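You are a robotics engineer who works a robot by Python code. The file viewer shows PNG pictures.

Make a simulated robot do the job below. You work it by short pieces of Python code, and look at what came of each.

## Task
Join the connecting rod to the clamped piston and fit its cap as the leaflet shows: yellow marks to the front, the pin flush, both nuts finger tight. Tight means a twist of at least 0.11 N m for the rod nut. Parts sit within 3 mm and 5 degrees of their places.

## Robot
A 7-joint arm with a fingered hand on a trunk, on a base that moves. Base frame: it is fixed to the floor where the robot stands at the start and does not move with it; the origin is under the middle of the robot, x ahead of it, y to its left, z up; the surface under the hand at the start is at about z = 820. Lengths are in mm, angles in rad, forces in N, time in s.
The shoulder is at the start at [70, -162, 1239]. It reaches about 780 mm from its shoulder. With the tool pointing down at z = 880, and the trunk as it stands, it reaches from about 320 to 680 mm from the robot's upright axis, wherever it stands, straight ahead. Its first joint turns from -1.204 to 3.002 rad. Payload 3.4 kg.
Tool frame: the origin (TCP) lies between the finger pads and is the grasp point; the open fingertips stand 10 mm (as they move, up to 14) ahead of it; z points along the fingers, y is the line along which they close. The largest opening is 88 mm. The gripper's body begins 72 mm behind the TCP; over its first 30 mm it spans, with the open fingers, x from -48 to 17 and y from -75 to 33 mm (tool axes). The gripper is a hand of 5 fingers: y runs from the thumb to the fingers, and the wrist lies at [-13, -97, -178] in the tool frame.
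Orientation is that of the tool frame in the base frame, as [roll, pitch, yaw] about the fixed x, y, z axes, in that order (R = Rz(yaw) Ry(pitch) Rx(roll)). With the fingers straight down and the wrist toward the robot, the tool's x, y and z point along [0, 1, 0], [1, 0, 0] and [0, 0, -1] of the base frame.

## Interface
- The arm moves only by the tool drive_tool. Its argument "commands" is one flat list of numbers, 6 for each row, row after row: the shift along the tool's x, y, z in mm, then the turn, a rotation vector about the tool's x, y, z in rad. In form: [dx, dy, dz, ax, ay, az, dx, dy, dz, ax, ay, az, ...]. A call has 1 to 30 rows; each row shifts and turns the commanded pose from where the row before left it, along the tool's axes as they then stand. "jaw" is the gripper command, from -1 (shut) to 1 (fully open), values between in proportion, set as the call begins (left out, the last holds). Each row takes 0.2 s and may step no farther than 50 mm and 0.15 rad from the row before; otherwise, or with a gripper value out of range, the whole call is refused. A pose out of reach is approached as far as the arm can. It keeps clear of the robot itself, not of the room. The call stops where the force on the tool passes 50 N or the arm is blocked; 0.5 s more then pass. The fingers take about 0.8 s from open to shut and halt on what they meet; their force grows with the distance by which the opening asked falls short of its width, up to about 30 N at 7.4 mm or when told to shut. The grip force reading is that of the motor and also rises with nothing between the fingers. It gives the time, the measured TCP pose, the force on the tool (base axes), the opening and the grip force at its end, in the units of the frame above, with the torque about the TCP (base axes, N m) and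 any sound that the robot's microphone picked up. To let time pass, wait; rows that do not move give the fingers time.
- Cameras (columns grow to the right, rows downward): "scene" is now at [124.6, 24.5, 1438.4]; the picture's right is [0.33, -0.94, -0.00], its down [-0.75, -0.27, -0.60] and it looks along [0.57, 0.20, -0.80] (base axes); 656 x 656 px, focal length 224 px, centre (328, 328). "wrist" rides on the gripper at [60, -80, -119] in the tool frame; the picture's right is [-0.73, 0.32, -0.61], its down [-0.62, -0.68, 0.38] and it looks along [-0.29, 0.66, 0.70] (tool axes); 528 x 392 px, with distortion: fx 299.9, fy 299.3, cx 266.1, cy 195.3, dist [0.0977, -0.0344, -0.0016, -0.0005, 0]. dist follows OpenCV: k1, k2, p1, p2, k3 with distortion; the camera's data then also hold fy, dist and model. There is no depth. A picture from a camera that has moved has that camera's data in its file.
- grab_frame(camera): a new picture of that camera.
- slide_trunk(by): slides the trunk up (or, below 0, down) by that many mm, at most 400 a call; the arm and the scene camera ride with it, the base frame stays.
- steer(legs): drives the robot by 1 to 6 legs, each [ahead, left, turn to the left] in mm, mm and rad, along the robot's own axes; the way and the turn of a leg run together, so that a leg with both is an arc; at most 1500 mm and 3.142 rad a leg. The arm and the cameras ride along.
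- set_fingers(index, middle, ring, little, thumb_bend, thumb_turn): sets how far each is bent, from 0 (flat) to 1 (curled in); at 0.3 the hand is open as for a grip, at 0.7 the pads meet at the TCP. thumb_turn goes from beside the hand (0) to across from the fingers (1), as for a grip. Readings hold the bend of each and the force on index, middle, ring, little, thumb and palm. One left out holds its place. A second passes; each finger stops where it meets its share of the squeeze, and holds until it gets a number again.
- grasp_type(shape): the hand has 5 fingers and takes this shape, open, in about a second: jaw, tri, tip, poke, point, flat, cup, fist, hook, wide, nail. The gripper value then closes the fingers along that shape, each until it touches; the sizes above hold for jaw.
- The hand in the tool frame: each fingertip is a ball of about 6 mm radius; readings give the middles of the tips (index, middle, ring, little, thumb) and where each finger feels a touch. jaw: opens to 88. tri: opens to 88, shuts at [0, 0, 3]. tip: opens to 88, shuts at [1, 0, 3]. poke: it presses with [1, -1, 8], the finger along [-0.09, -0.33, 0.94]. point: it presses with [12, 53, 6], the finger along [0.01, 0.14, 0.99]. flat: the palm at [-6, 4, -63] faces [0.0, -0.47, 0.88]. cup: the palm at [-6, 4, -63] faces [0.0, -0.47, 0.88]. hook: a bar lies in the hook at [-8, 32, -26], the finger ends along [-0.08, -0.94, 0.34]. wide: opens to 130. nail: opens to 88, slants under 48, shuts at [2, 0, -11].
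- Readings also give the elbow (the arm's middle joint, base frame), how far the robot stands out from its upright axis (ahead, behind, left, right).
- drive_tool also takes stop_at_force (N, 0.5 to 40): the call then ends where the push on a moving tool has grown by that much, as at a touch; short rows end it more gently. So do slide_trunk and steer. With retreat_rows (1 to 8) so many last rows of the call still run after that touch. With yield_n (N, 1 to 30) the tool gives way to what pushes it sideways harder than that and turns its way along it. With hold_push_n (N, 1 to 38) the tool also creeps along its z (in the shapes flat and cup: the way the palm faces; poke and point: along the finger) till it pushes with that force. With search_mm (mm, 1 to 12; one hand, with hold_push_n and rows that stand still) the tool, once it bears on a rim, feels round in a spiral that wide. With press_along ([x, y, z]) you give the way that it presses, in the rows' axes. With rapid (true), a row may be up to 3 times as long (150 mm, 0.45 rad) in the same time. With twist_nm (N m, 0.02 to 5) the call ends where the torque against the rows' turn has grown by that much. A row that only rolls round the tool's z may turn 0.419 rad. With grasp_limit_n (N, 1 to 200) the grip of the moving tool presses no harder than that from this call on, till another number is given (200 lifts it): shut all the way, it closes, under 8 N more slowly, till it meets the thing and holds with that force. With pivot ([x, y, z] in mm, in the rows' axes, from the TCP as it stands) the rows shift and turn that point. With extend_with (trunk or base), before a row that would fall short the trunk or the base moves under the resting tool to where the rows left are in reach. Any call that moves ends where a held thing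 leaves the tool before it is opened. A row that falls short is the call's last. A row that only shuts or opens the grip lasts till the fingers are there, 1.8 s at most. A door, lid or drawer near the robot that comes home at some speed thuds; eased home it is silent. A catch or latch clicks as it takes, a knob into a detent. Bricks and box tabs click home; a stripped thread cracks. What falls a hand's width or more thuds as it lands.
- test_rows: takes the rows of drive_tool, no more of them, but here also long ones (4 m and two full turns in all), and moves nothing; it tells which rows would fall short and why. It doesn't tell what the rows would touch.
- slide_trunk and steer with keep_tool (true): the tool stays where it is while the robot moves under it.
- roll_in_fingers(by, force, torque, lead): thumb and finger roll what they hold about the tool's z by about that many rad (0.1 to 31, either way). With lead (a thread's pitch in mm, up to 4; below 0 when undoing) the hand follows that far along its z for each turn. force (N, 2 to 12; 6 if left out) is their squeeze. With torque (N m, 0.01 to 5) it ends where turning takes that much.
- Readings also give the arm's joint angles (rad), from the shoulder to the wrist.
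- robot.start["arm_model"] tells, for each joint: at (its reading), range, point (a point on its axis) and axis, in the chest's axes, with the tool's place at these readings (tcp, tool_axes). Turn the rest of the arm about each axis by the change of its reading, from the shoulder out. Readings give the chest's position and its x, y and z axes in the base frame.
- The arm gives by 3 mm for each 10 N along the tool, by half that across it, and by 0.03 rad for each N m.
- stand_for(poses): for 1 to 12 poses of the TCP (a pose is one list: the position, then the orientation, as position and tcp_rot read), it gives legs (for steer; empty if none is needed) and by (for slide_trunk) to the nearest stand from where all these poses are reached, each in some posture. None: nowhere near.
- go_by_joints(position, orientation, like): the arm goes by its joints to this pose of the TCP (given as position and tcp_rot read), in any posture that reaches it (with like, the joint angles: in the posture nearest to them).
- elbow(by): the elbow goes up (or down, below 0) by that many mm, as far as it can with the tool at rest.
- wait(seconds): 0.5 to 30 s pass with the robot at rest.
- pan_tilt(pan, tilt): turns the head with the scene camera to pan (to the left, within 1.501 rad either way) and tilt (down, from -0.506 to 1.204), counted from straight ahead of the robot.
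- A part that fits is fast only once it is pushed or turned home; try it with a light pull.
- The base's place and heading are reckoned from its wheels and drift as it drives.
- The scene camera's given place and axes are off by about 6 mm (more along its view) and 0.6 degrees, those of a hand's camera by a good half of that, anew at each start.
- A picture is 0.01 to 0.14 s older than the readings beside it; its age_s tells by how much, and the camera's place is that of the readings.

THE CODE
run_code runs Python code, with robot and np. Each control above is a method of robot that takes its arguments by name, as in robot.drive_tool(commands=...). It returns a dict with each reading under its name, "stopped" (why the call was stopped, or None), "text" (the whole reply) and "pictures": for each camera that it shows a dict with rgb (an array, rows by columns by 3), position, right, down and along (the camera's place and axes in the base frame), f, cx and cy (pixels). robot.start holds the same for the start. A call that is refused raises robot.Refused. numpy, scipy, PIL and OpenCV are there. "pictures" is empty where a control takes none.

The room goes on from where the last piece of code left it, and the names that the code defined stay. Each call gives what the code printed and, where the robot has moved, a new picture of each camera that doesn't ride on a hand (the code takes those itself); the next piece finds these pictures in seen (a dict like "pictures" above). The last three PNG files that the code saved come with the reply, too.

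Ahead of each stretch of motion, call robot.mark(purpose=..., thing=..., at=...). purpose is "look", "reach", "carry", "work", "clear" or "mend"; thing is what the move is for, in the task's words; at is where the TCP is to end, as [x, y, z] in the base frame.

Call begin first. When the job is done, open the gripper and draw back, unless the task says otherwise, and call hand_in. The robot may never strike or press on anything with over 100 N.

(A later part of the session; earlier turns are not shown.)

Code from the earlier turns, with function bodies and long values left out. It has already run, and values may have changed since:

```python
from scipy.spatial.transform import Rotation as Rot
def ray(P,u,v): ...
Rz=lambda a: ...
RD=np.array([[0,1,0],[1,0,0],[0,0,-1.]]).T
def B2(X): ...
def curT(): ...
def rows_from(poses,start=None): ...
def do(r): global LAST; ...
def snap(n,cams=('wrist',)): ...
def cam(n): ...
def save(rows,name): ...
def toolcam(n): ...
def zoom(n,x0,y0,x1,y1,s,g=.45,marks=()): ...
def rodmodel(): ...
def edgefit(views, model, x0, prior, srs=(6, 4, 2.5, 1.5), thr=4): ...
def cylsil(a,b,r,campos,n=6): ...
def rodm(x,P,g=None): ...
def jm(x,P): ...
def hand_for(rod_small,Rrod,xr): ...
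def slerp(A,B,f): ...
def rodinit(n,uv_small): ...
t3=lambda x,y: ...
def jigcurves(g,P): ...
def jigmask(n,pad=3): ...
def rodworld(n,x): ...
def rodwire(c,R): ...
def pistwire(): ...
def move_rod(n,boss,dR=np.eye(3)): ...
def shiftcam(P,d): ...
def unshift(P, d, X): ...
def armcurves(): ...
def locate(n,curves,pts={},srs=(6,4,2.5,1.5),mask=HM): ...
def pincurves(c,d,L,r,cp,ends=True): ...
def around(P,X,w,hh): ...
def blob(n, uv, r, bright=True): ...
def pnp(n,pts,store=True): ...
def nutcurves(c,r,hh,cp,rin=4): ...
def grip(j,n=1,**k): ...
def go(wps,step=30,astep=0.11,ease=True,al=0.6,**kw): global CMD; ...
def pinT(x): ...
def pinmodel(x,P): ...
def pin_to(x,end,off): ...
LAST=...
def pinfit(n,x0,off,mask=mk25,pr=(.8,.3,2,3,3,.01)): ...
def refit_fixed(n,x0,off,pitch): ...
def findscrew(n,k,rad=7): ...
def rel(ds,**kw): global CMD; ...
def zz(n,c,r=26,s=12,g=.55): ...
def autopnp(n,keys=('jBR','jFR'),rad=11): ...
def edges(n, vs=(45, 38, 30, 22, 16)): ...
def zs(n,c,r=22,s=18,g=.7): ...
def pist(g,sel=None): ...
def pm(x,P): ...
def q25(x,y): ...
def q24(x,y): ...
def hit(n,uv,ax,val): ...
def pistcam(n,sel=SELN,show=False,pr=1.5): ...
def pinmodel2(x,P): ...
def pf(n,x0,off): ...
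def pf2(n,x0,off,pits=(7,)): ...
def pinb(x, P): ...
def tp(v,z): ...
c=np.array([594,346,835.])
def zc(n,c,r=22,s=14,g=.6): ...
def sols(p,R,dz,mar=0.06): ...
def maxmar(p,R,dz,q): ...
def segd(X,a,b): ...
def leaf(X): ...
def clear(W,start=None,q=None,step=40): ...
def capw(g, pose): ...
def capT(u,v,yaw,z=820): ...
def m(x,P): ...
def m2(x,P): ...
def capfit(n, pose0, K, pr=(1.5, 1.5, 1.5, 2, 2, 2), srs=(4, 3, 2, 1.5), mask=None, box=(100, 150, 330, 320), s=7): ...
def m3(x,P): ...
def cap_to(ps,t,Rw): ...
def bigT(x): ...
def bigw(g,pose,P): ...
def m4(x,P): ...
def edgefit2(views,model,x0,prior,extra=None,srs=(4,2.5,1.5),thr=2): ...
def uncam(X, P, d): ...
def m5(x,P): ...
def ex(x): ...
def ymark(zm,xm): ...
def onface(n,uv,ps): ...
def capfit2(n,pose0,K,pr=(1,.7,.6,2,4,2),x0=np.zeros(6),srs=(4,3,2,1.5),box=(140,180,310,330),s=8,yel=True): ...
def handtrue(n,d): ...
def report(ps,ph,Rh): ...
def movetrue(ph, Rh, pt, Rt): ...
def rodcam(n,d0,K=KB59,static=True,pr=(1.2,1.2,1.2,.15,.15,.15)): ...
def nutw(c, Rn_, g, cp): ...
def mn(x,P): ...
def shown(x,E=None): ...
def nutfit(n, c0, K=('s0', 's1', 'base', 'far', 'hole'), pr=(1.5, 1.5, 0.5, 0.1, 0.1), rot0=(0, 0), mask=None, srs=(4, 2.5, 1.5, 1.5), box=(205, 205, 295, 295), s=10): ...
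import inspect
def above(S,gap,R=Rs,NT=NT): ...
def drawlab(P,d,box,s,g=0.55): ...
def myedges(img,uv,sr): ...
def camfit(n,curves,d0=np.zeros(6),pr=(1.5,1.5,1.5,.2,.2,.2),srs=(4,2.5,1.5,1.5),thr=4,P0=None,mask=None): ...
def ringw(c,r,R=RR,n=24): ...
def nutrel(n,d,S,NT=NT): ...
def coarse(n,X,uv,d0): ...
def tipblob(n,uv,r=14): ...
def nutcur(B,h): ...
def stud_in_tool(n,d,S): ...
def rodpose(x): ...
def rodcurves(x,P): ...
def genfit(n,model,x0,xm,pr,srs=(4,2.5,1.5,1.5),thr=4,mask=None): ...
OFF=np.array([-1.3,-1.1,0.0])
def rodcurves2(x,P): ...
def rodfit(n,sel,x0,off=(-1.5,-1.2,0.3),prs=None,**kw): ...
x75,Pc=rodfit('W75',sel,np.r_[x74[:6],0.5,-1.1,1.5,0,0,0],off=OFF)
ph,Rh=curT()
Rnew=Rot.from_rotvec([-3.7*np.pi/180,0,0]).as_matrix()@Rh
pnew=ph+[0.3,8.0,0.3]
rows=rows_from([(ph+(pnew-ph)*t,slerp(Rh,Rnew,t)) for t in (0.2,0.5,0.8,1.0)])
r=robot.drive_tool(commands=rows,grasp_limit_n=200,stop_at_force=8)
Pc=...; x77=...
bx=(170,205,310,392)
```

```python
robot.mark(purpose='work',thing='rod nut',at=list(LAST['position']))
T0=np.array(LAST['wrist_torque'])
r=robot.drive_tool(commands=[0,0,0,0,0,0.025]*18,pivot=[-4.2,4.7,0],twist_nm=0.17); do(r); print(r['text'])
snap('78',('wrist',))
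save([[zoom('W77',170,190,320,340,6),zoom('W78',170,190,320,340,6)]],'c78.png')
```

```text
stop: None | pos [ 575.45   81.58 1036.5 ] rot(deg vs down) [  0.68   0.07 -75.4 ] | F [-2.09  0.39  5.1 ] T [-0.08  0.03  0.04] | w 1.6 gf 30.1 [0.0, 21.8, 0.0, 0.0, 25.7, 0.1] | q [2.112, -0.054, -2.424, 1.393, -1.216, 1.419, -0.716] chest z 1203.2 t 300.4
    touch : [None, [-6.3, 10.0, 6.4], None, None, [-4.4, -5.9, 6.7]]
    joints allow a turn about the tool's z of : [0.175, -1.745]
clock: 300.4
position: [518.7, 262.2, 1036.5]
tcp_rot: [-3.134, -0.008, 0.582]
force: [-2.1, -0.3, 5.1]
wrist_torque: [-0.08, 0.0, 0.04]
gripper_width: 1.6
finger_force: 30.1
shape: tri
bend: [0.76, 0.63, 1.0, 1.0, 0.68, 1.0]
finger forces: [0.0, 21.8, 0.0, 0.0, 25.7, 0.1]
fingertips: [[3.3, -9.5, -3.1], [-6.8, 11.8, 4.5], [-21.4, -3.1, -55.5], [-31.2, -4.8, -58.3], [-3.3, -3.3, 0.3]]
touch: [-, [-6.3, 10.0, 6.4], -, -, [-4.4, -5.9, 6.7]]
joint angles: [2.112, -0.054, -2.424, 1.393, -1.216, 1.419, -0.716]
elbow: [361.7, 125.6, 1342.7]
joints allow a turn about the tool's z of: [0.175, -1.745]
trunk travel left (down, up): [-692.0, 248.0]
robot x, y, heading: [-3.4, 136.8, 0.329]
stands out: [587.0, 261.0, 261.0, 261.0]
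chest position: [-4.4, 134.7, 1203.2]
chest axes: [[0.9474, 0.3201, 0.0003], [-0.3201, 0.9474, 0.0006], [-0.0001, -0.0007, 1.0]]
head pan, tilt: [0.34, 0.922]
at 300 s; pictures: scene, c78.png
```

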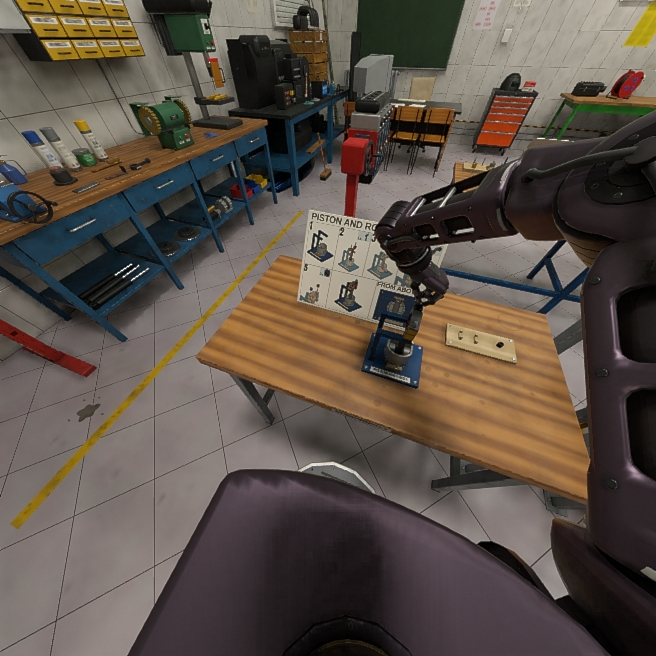

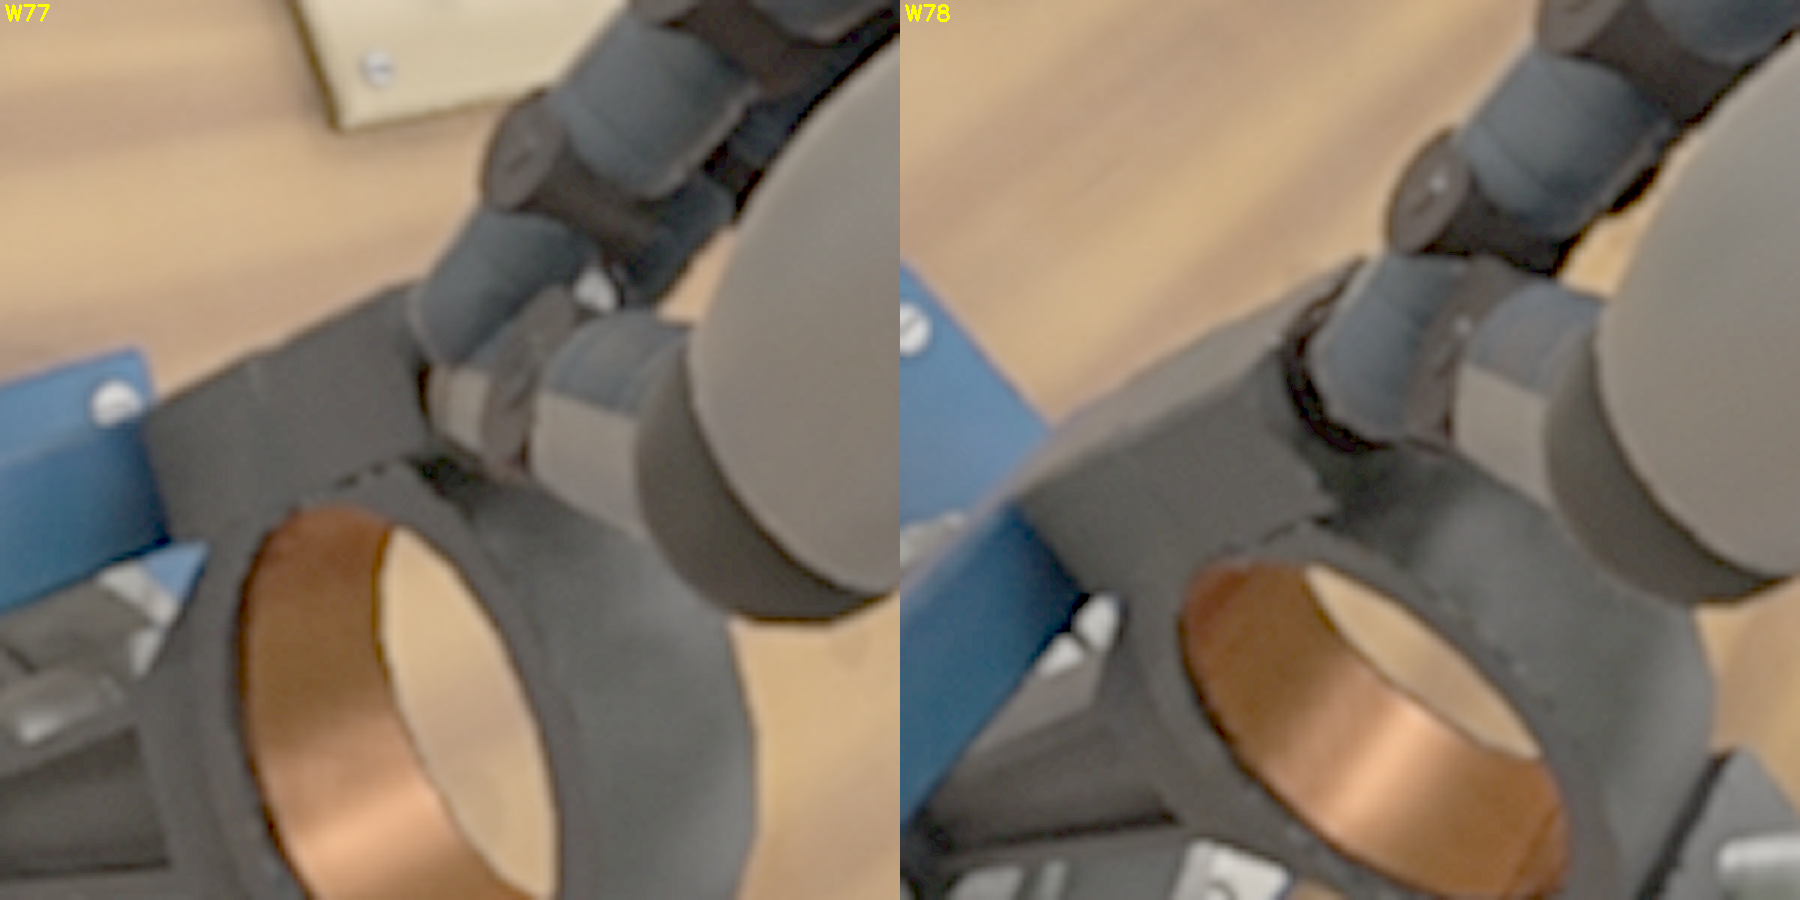

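```python
t77,R77=rodpose(x77[:6]); S77=t77+R77@[32.05,0,35.8]
Rt=Rot.from_rotvec([2.0*np.pi/180,0,0]).as_matrix()@Rz(-48*np.pi/180)@RD
pt=S77+[0.8,0.8,14.5]
robot.mark(purpose='mend',thing='rod nut',at=B2(S77+[0,0,-3]).tolist())
ph,Rh=curT(); CMD=None
poses=[(ph+[0,0,1.5],Rh),(ph+[0,0,5],Rh)]+[(ph+[0,0,5]+(pt-ph-[0,0,5])*np.array([t,t,min(1,1.5*t)]),slerp(Rh,Rt,t)) for t in (0.15,0.4,0.65,0.87,1)]
r=robot.drive_tool(commands=rows_from(poses),jaw=-0.3); do(r)
if curT()[0][2]>1042:
    do(robot.grasp_type(shape='tip')); print(LAST['fingertips'])
snap('79',('wrist','scene'))
save([[zoom('W79',100,170,380,392,4.5)]],'c79.png')
print([robot.grab_frame(camera='wrist').get('wrist_torque') for i in range(3)])
```

```text
stop: None | pos [ 572.57   75.59 1042.3 ] rot(deg vs down) [  1.31   1.33 -48.4 ] | F [ 0.53 -0.6   0.1 ] T [0.   0.01 0.  ] | w 32.0 gf 0.1 [0.1, 0.0, 0.1, 0.0, 0.0, 0.0] | q [2.176, 0.115, -2.363, 1.677, -1.511, 1.227, -0.916] chest z 1205.3 t 302.4
    joints allow a turn about the tool's z of : [0.698, -1.396]
stop: None | pos [ 573.17   74.86 1042.  ] rot(deg vs down) [  1.31   1.33 -48.52] | F [ 0.    0.32 -0.8 ] T [-0.01 -0.02  0.02] | w 75.3 gf 0.0 [0.1, 0.1, 0.0, 0.1, 0.0, 0.0] | q [2.176, 0.115, -2.365, 1.681, -1.513, 1.227, -0.911] chest z 1205.3 t 303.3
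[[1.8, 48.3, 2.0], [-6.9, -3.2, -36.8], [-20.2, -6.0, -45.5], [-30.9, -7.0, -52.2], [-0.3, -49.1, 1.3]]
[None, None, None]
at 305 s; pictures: scene, c79.png
```

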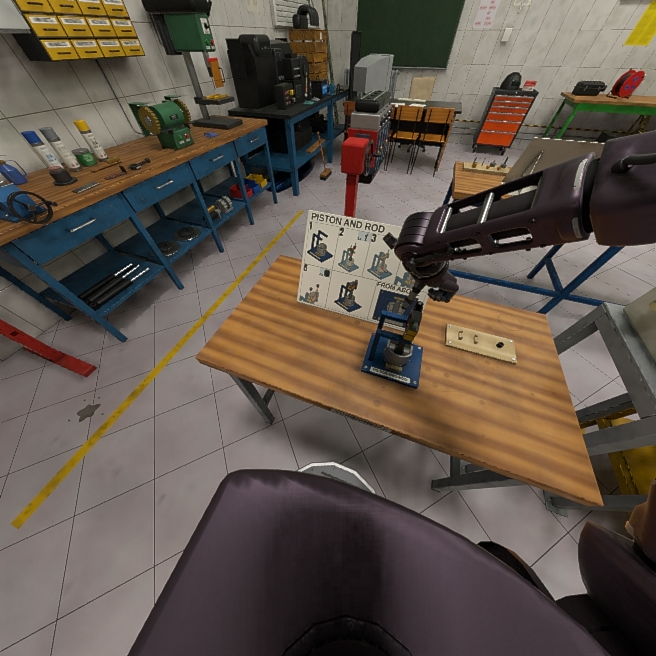

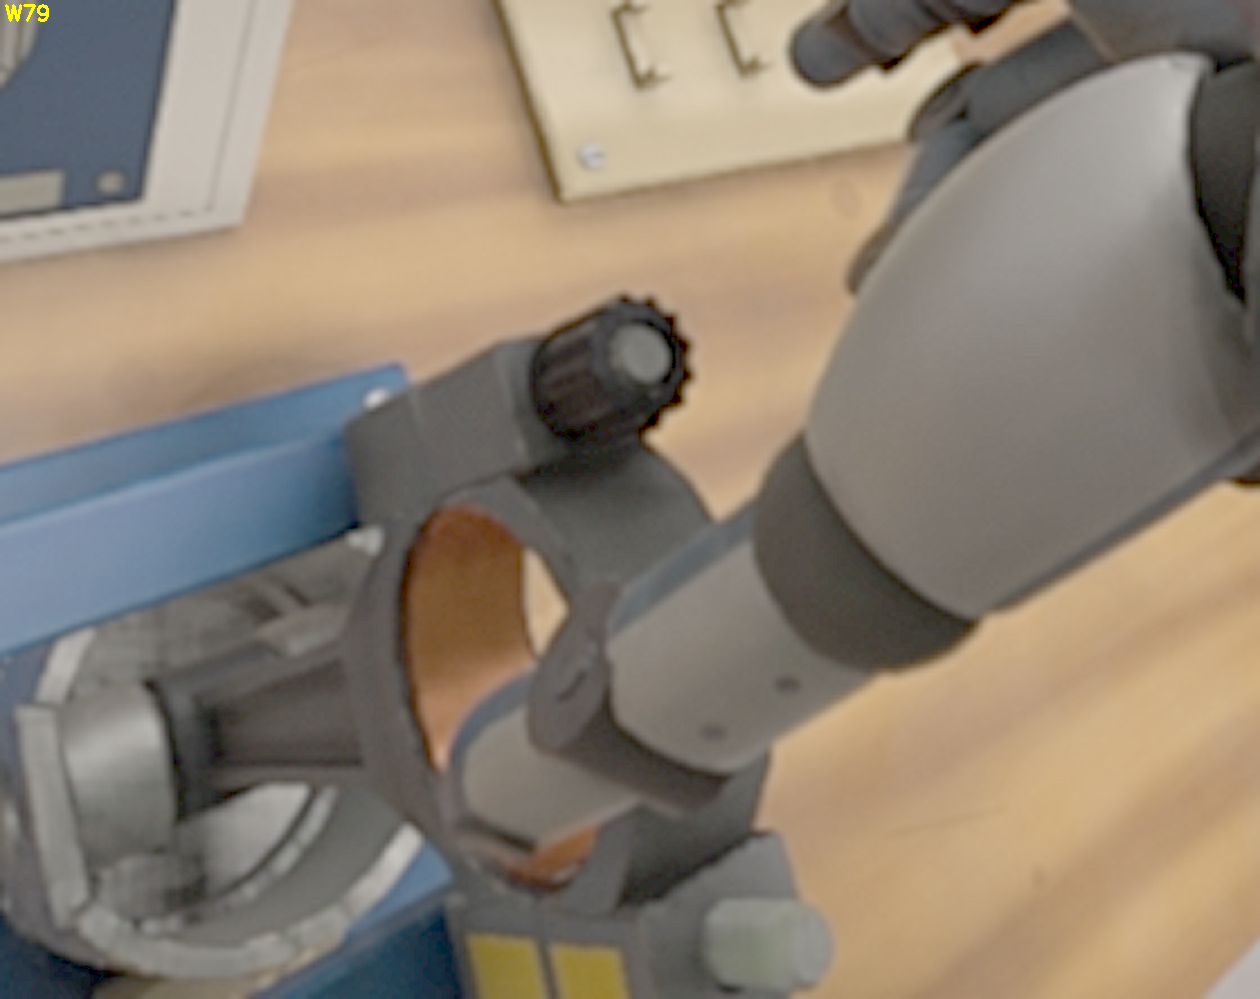

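```python
bx=(170,225,310,392)
sel={'ob':(0,4),'ar':(16,22),'al':(12,33),'Rtb':(0,3),'Flb':(0,6),'Blb':(0,6),'Lvo':(0,5),'Bt':(0,24),'Bnt':(14,36),'Bnb':(2,18),'Ft0':(0,9),'Ft1':(0,9),'Rbf':(0,6),'Lbf':(0,6)}
P=cam('W79')
x0=np.r_[x77[:6],-1,-1,0,0,0,0]
t,R=rodpose(x0[:6])
d0=coarse('W79',[t+R@[32.05,0,35.8],t+R@[-32.05,0,35.8]],[[100+643/4.5,170+355/4.5],[100+812/4.5,170+945/4.5]],[-1,-1,0,0,0,0]); print(d0)
x0[6:9]=d0[:3]
x79,Pc=rodfit('W79',sel,x0,off=OFF,srs=(3,2,1.5))
o=nutfit('W79',[2,-1,16.],K=('s0','s1','base','far','hole'),pr=(3,3,3,.1,.1),box=(200,215,290,305))
save([[drawlab(Pc,rodcurves2(x79[:6],Pc),bx,6)[:900],o[2]]],'c79b.png')
```

```text
[-1.77 -5.55 -1.45  0.    0.    0.  ]
x [ 0.01  0.    0.11  1.94  0.16 -1.37 -1.43 -1.1  -2.53  0.12 -0.14  0.02] sd [0.3  1.23 0.42 0.28 0.23 0.37 0.96 1.13 0.66 0.25 0.23 0.29] n 109 med 0.24
{'ob': -0.34, 'ar': -0.23, 'al': 0.04, 'Rtb': -0.91, 'Blb': 0.26, 'Lvo': -1.2, 'Bt': -0.05, 'Bnt': -0.07, 'Bnb': -0.13, 'Ft0': -0.17, 'Ft1': 0.04, 'Rbf': 0.31, 'Lbf': 0.83}
rear tip [ 572.7   78.4 1031.1] front tip [ 508.7   79.9 1031.3]
rear tip in tool [ 3.3  -2.62  8.31]
front tip in tool [-43.69 -46.22   8.72]
W79 nut in tool [ 3.63 -3.13 12.63  0.    0.  ] [0.28 0.42 0.68 0.1  0.1 ] 0.24
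at 305 s; pictures: c79b.png
```

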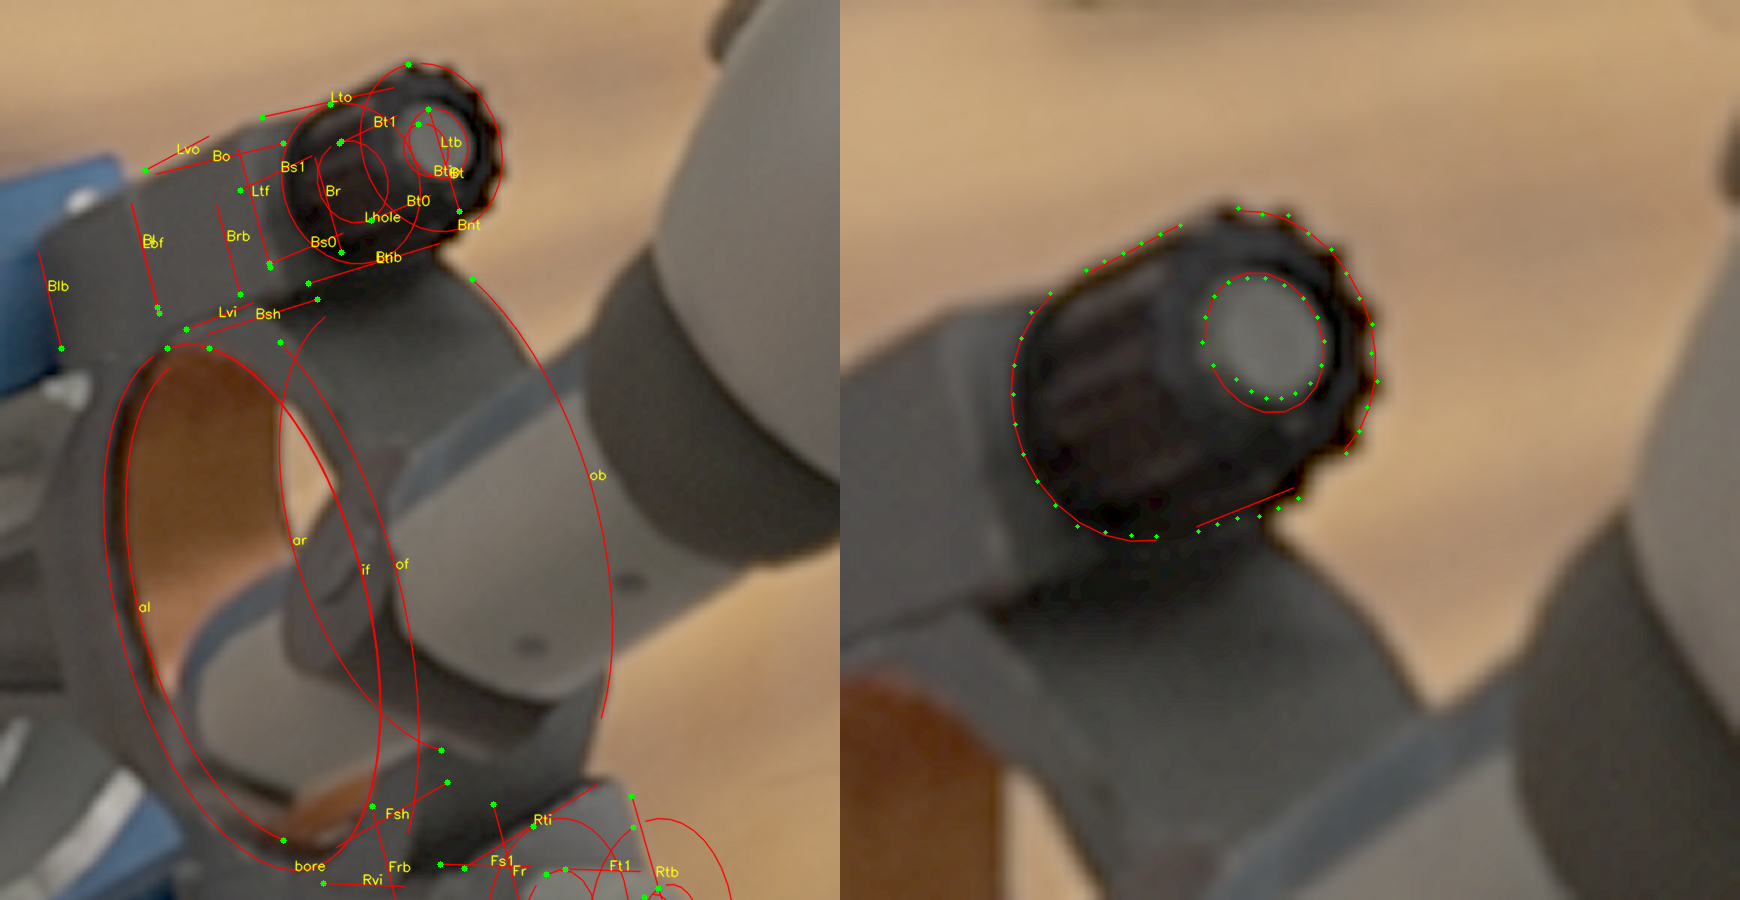

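```python
r=robot.drive_tool(commands=[0.8,-0.5,1,0,0,0, 1.0,-0.7,2.5,0,0,0, 0.8,-0.6,3.5,0,0,0, 0,0,3.2,0,0,0, 0,0,2.0,0,0,0],jaw=-0.42,stop_at_force=4); do(r); print(r['fingertips'])
snap('80',('wrist',))
o=nutfit('W80',[0.5,-0.6,1.],K=('s1','base','far','hole'),pr=(2,2,2,.1,.1))
save([[zoom('W80',170,190,320,340,6),o[2]]],'c80.png')
```

```text
stop: None | pos [ 571.61   78.66 1029.1 ] rot(deg vs down) [  1.31   1.33 -48.52] | F [-0.66 -0.09  0.7 ] T [-0.01  0.01  0.02] | w 23.9 gf 0.0 [0.0, 0.0, 0.1, 0.0, 0.1, 0.1] | q [2.149, 0.101, -2.372, 1.672, -1.529, 1.216, -0.89] chest z 1205.3 t 308.8
    joints allow a turn about the tool's z of : [0.698, -1.396]
[[0.3, 15.6, 2.9], [-7.4, -2.4, -39.1], [-20.9, -6.1, -46.9], [-30.9, -7.0, -52.2], [0.2, -18.2, 1.7]]
W80 nut in tool [ 1.41 -1.28  2.45 -0.01 -0.01] [0.31 0.49 0.68 0.1  0.1 ] 0.24
at 309 s; pictures: scene, c80.png
```

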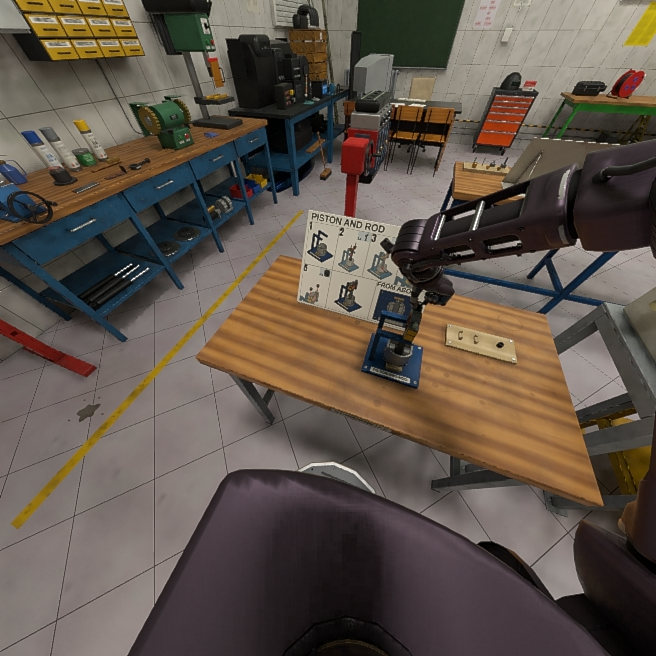

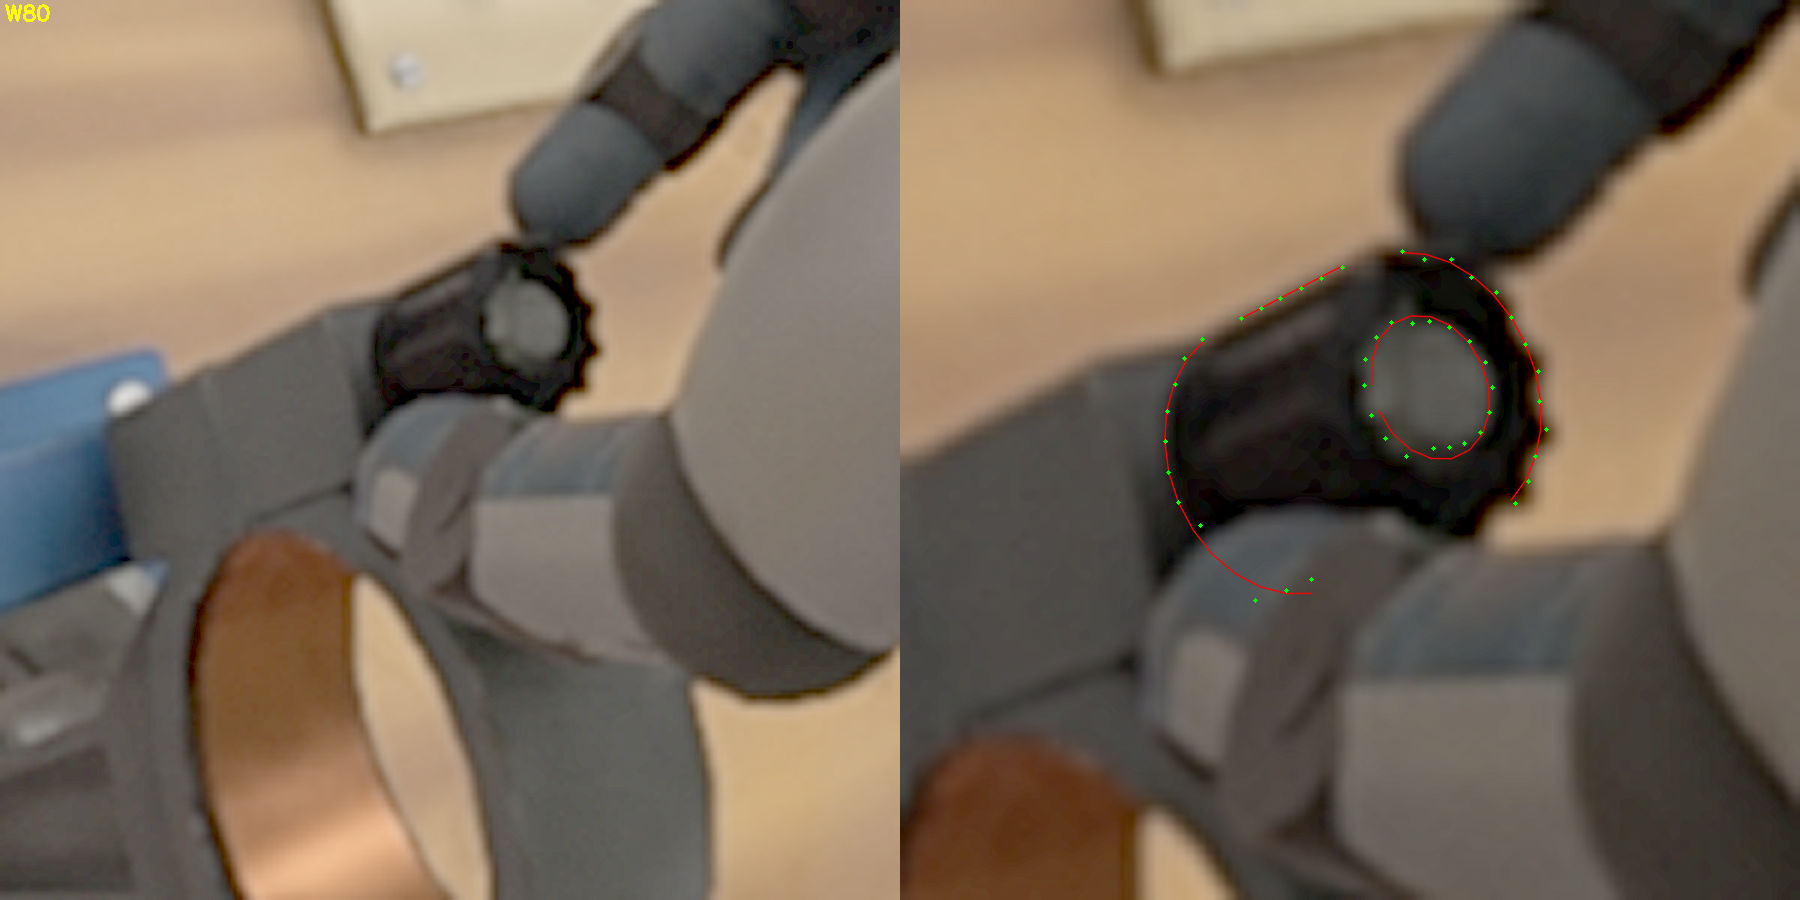

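```python
r=robot.drive_tool(commands=[0.9,-0.3,1.3,0,0,0, 0,0,0,0,0,0, 0,0,0,0,0,0, 0,0,0,0,0,0],jaw=-1,grasp_limit_n=10); do(r); print(r['fingertips'])
snap('81',('wrist',))
o=nutfit('W81',[0.5,-0.6,1.],K=('s1','base','far','hole'),pr=(2,2,2,.1,.1))
save([[zoom('W81',170,190,320,340,6),o[2]]],'c81.png')
```

```text
stop: None | pos [ 572.9    78.43 1028.5 ] rot(deg vs down) [  1.31   1.33 -48.52] | F [-0.41  0.35 -0.3 ] T [-0.02 -0.02  0.01] | w 10.5 gf 10.1 [9.2, 0.0, 0.0, 0.0, 9.4, 0.0] | q [2.145, 0.096, -2.372, 1.669, -1.531, 1.216, -0.888] chest z 1205.3 t 310.3
    mean force : [-0.21, -0.19, 0.4]
    touch : [[0.5, 5.0, 3.1], None, None, None, [0.1, -10.3, 1.5]]
    joints allow a turn about the tool's z of : [0.698, -1.396]
[[1.0, 8.7, 3.3], [-7.3, -2.2, -44.2], [-20.7, -5.7, -49.9], [-30.0, -7.0, -54.5], [1.3, -14.3, 2.0]]
W81 nut in tool [ 1.17 -2.11 -0.69  0.   -0.02] [0.34 0.54 0.73 0.1  0.1 ] 0.34
at 310 s; pictures: scene, c81.png
```

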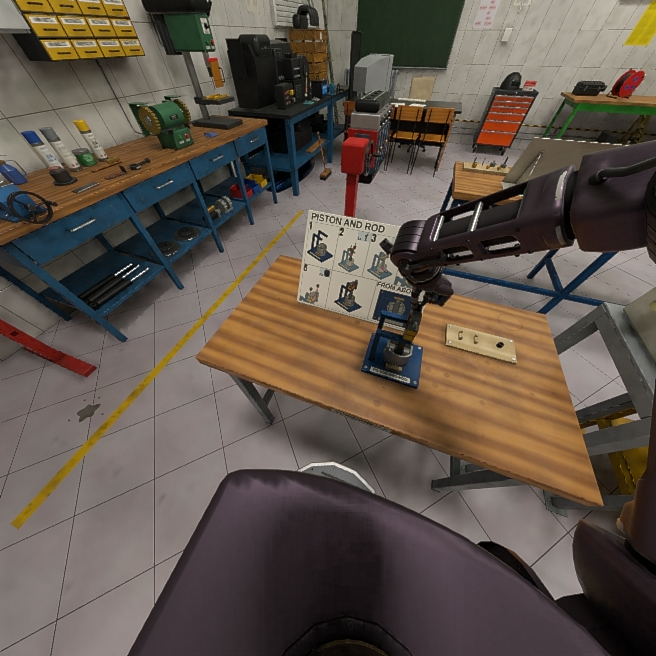

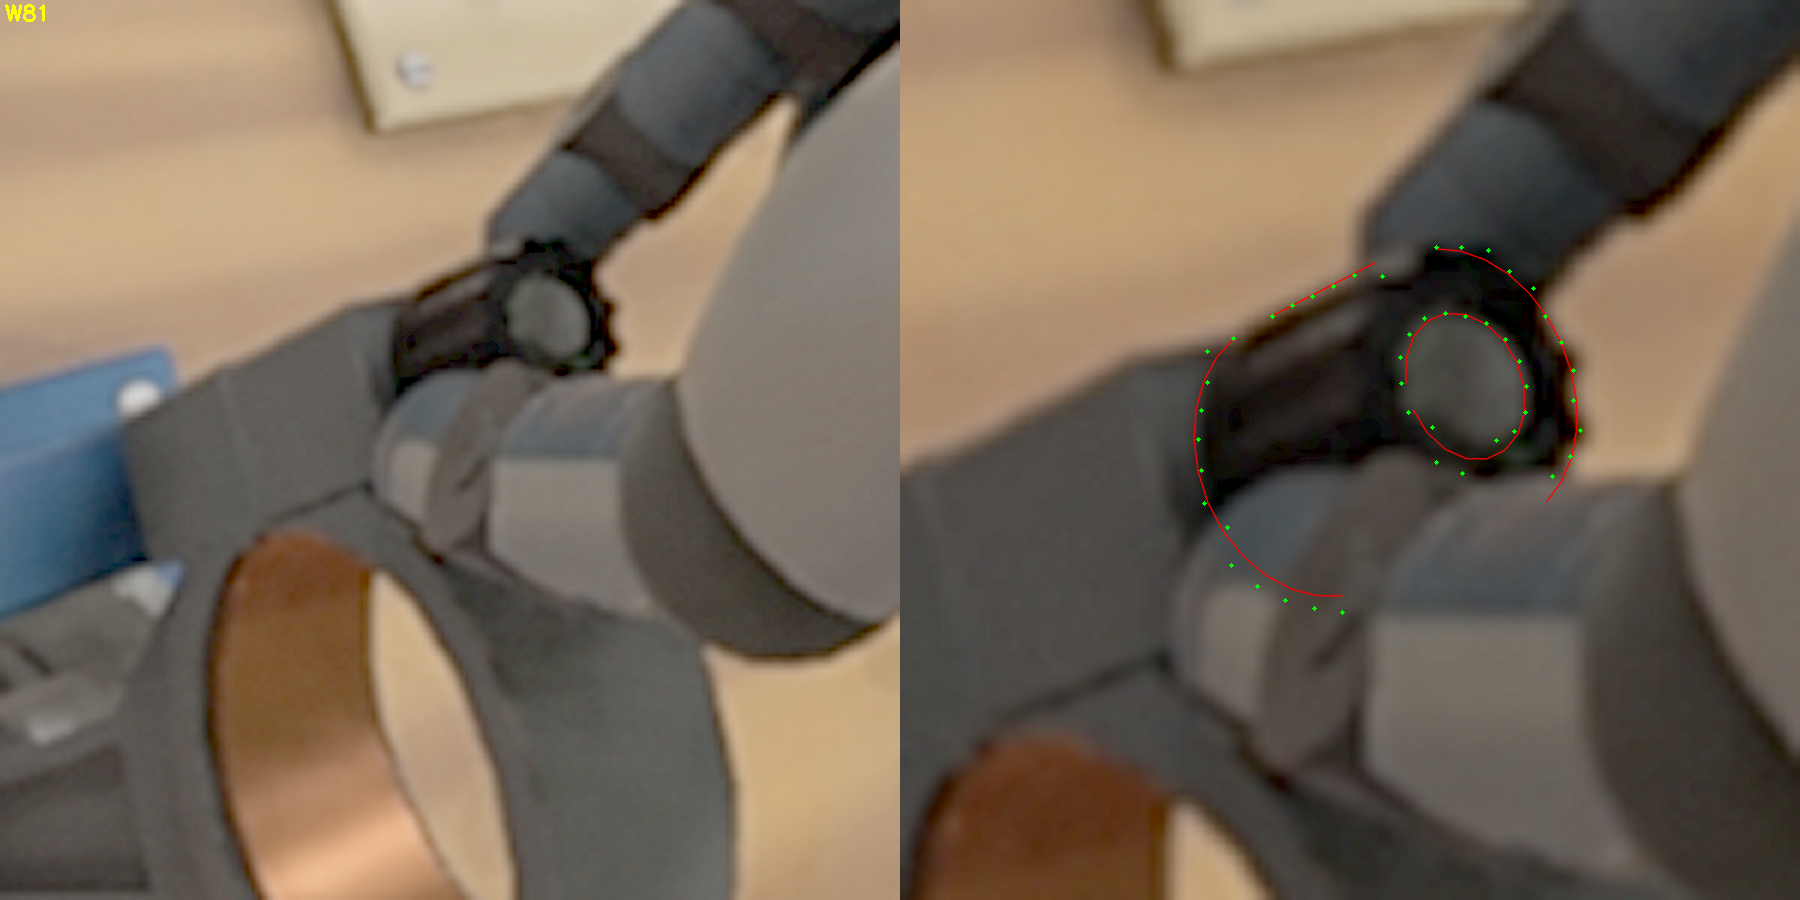

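```python
robot.mark(purpose='work',thing='rod nut',at=list(LAST['position']))
r=robot.drive_tool(commands=[0,0,0,0,0,0.005]+[0,0,0,0,0,0.025]*14,pivot=[0.5,-2.5,0],twist_nm=0.16,grasp_limit_n=24); do(r); print(r['text'])
snap('82',('wrist',))
save([[zoom('W81',200,200,300,300,9),zoom('W82',200,200,300,300,9)]],'c82.png')
```

```text
stop: None | pos [ 578.85   79.16 1028.8 ] rot(deg vs down) [  2.21   0.97 -68.55] | F [16.13  0.86  0.6 ] T [ 0.05 -0.09 -0.01] | w 3.5 gf 23.8 [50.0, 0.1, 0.0, 0.0, 0.0, 0.1] | q [2.098, 0.028, -2.358, 1.496, -1.353, 1.381, -0.724] chest z 1205.2 t 313.8
    touch : [[0.3, 0.2, 4.3], None, None, None, None]
    joints allow a turn about the tool's z of : [0.349, -1.745]
clock: 313.8
position: [522.7, 261.0, 1028.8]
tcp_rot: [-3.108, -0.021, 0.701]
force: [15.0, 6.0, 0.6]
wrist_torque: [0.08, -0.07, -0.01]
gripper_width: 3.5
finger_force: 23.8
shape: tip
bend: [0.72, 1.0, 1.0, 1.0, 0.69, 0.99]
finger forces: [50.0, 0.1, 0.0, 0.0, 0.0, 0.1]
fingertips: [[3.4, -0.1, 0.9], [-7.1, -1.9, -50.0], [-21.6, -4.4, -55.0], [-30.7, -4.8, -58.9], [6.2, 0.0, -1.5]]
touch: [[0.3, 0.2, 4.3], -, -, -, -]
joint angles: [2.098, 0.028, -2.358, 1.496, -1.353, 1.381, -0.724]
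elbow: [373.5, 102.4, 1344.7]
joints allow a turn about the tool's z of: [0.349, -1.745]
trunk travel left (down, up): [-692.0, 248.0]
robot x, y, heading: [-3.4, 136.8, 0.329]
stands out: [578.0, 261.0, 261.0, 261.0]
chest position: [1.5, 136.5, 1205.2]
chest axes: [[0.9474, 0.32, -0.005], [-0.32, 0.9474, 0.0005], [0.0049, 0.0011, 1.0]]
head pan, tilt: [0.34, 0.922]
at 314 s; pictures: scene, c82.png
```

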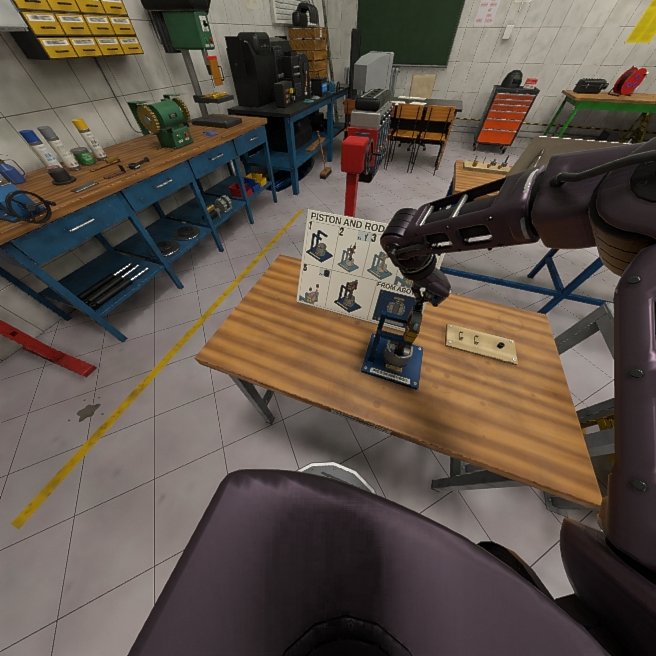

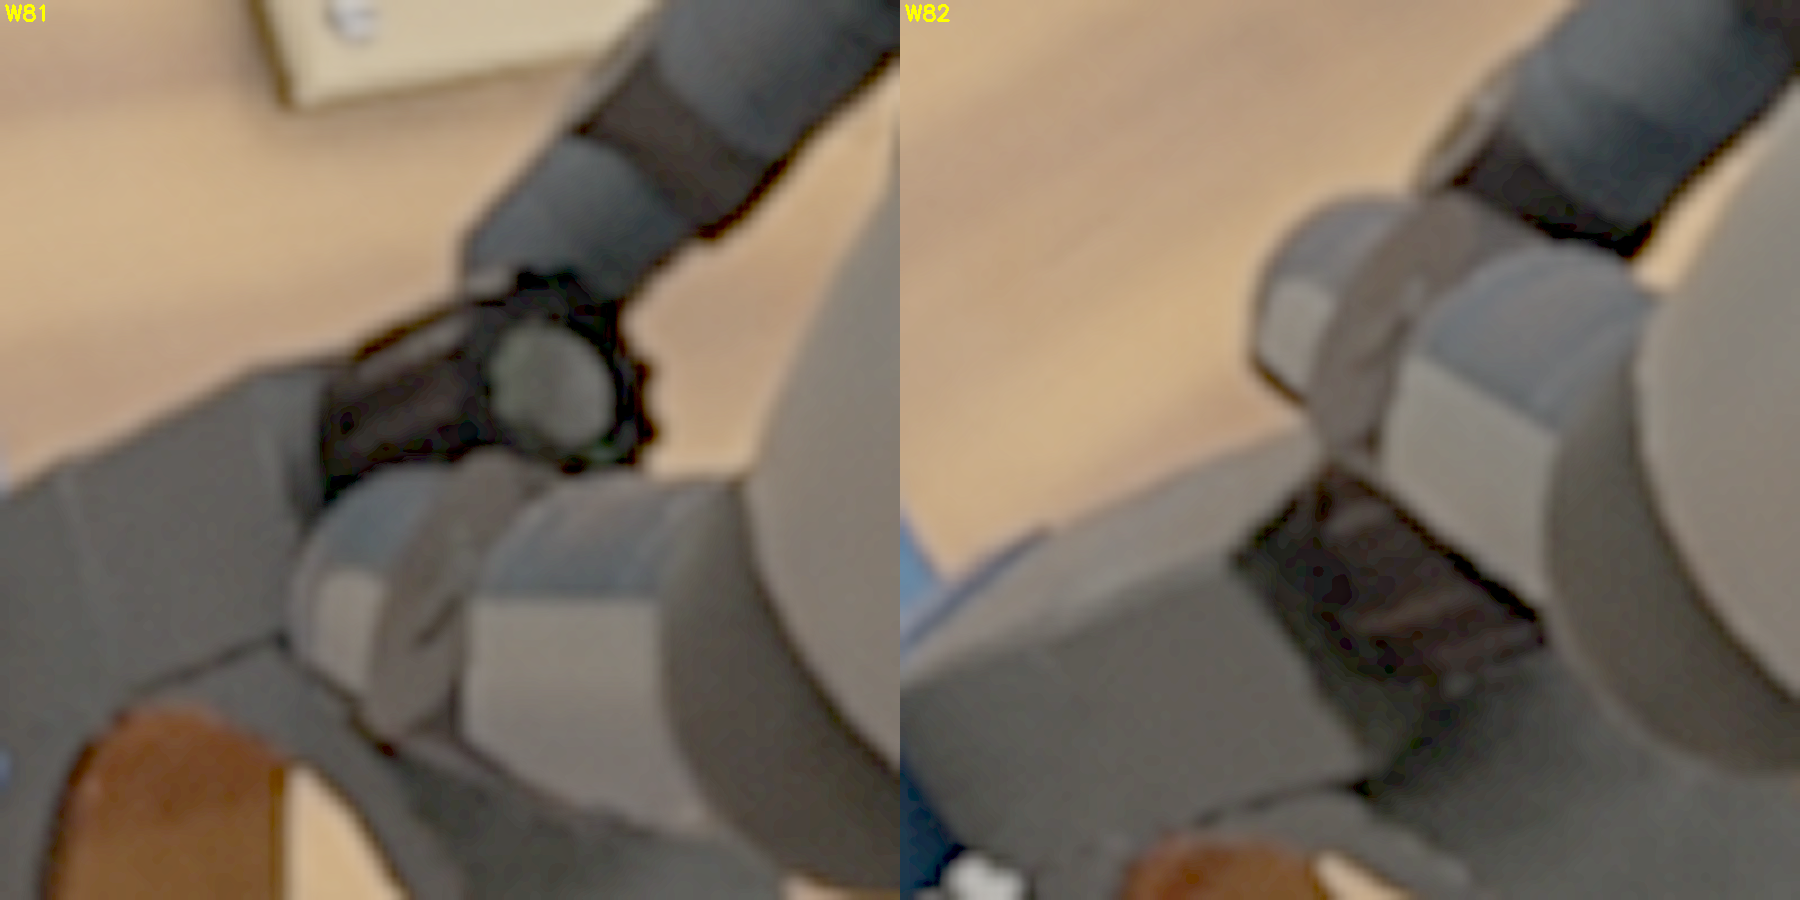

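```python
robot.mark(purpose='mend',thing='rod nut',at=B2(np.array([572.5,84.7,1028.5])).tolist())
r=robot.drive_tool(commands=[0]*6,jaw=-0.42); do(r); print(r['fingertips'])
snap('83',('wrist','scene'))
o=nutfit('W83',[0.5,-1,0.],K=('s1','base','far','hole'),pr=(3,3,2,.1,.1),srs=(6,4,2.5,1.5))
save([[zoom('W83',170,190,320,340,6),o[2]]],'c83.png')
```

```text
stop: None | pos [ 581.13   79.34 1028.4 ] rot(deg vs down) [  2.34   0.95 -68.55] | F [ 0.41 -0.67  0.1 ] T [0.   0.03 0.02] | w 29.5 gf 0.0 [0.0, 0.1, 0.0, 0.1, 0.0, 0.1] | q [2.086, 0.028, -2.361, 1.471, -1.356, 1.379, -0.74] chest z 1204.5 t 316.5
    mean force : [3.01, 0.07, 0.31]
    joints allow a turn about the tool's z of : [0.175, -1.745]
[[0.2, 19.8, 2.7], [-7.1, -3.3, -39.8], [-20.8, -6.3, -47.9], [-30.0, -6.6, -51.4], [-1.8, -23.1, 2.4]]
W83 nut in tool [-0.35  1.11 -0.19 -0.   -0.01] [0.39 0.58 0.83 0.1  0.1 ] 0.42
at 316 s; pictures: scene, c83.png
```

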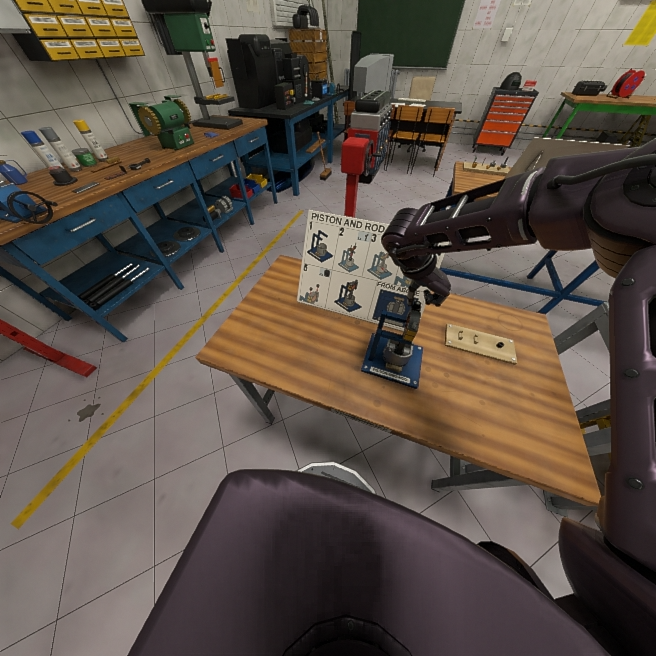

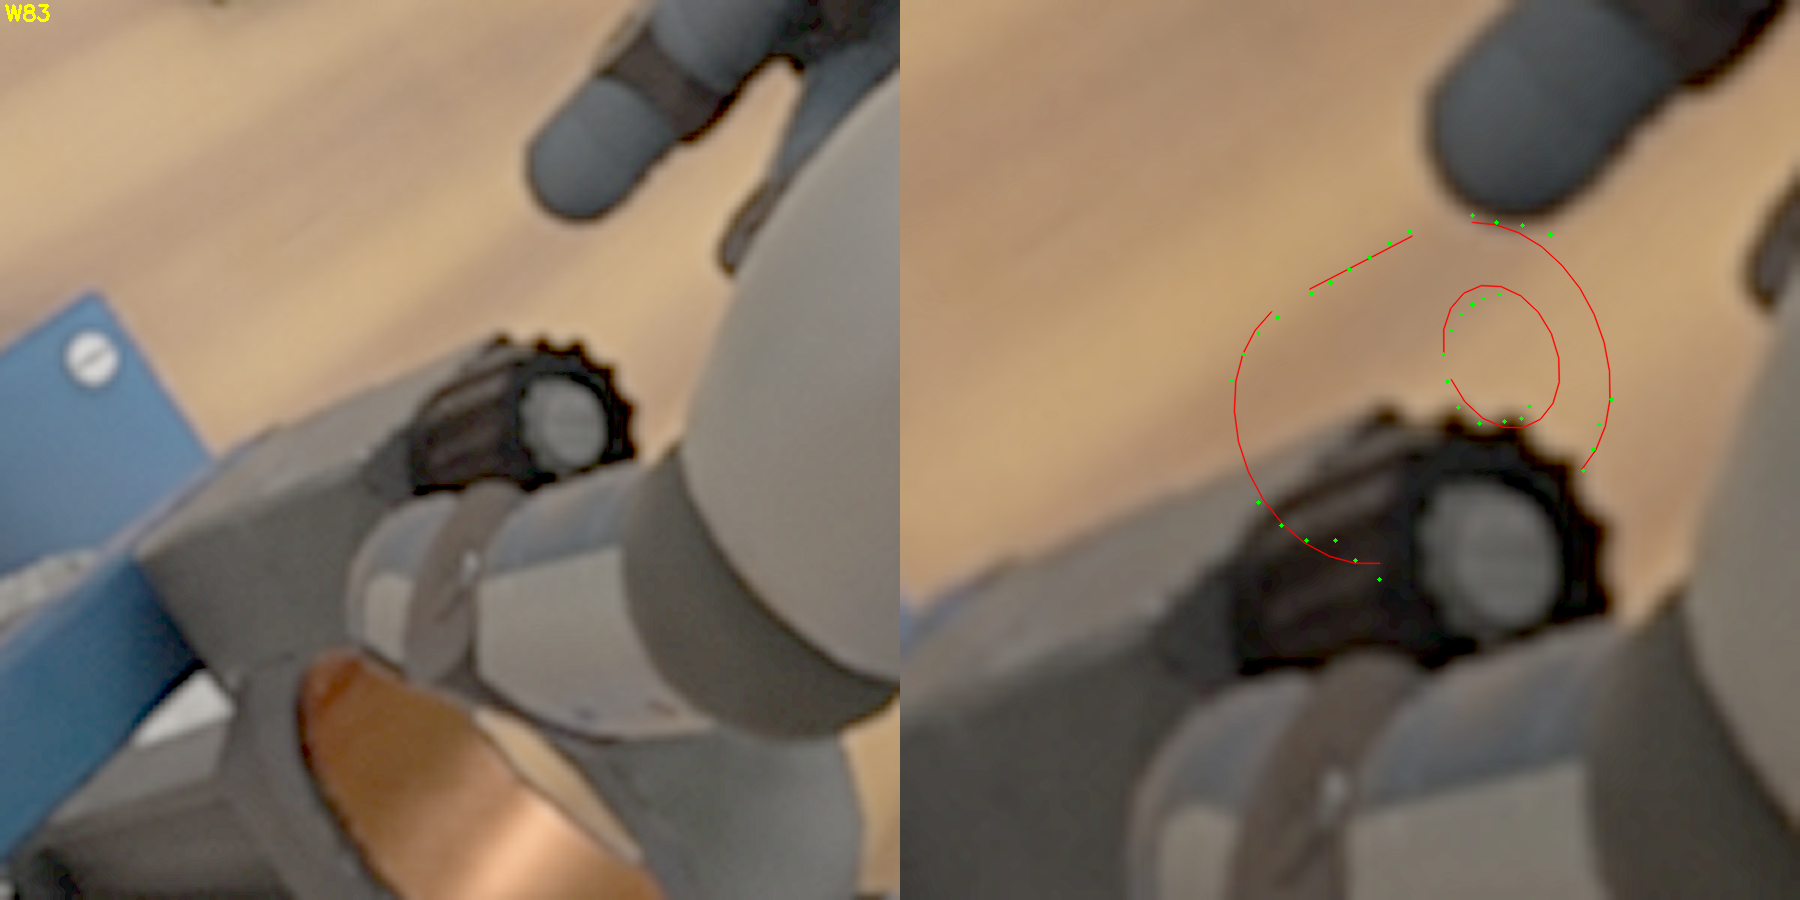

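```python
print(LAST['chest position'],LAST['chest axes'])
def tool_at(n,uv,z):
    Pt=toolcam(n); dr=ray(Pt,np.array(uv,float)) if True else None
    dr=np.array(dr).reshape(-1)[-3:]
    return Pt['position']+dr*(z-Pt['position'][2])/dr[2]
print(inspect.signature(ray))
c=tool_at('W83',[264.2,260.8],-5.0); print(c)
o=nutfit('W83',c+[0,0,5],K=('s1','far','hole'),pr=(3,3,1.,.1,.1),srs=(3,2.5,1.5),box=(215,215,305,305))
sel={'ob':(10,19),'al':(0,33),'ar':(2,22),'Blb':(0,6),'Lvo':(0,5),'Bt':(0,24),'Lto':(0,7),'Lbf':(0,6)}
x0=np.r_[x79[:6],-1,-1,-1,0,0,0]; x0[3]=0.5
t,R=rodpose(x0[:6])
d0=coarse('W83',[t+R@[32.05,0,35.8]],[[264.2,260.8]],[-1,-1,-1,0,0,0]); print(d0); x0[6:9]=d0[:3]
x83,Pc=rodfit('W83',sel,x0,off=OFF,srs=(4,3,2,1.5))
bx=(170,225,330,392)
save([[drawlab(Pc,rodcurves2(x83[:6],Pc),bx,5.5)[:900],o[2]]],'c83b.png')
```

```text
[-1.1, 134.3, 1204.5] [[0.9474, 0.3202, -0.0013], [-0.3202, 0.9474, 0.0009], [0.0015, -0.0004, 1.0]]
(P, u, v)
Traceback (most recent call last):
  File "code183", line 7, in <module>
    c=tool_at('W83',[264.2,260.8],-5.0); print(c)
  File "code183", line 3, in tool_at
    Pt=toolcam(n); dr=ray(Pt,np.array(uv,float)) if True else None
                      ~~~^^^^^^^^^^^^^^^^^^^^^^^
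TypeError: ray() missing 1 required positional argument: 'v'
at 316 s; pictures: none, as the robot has not moved
```

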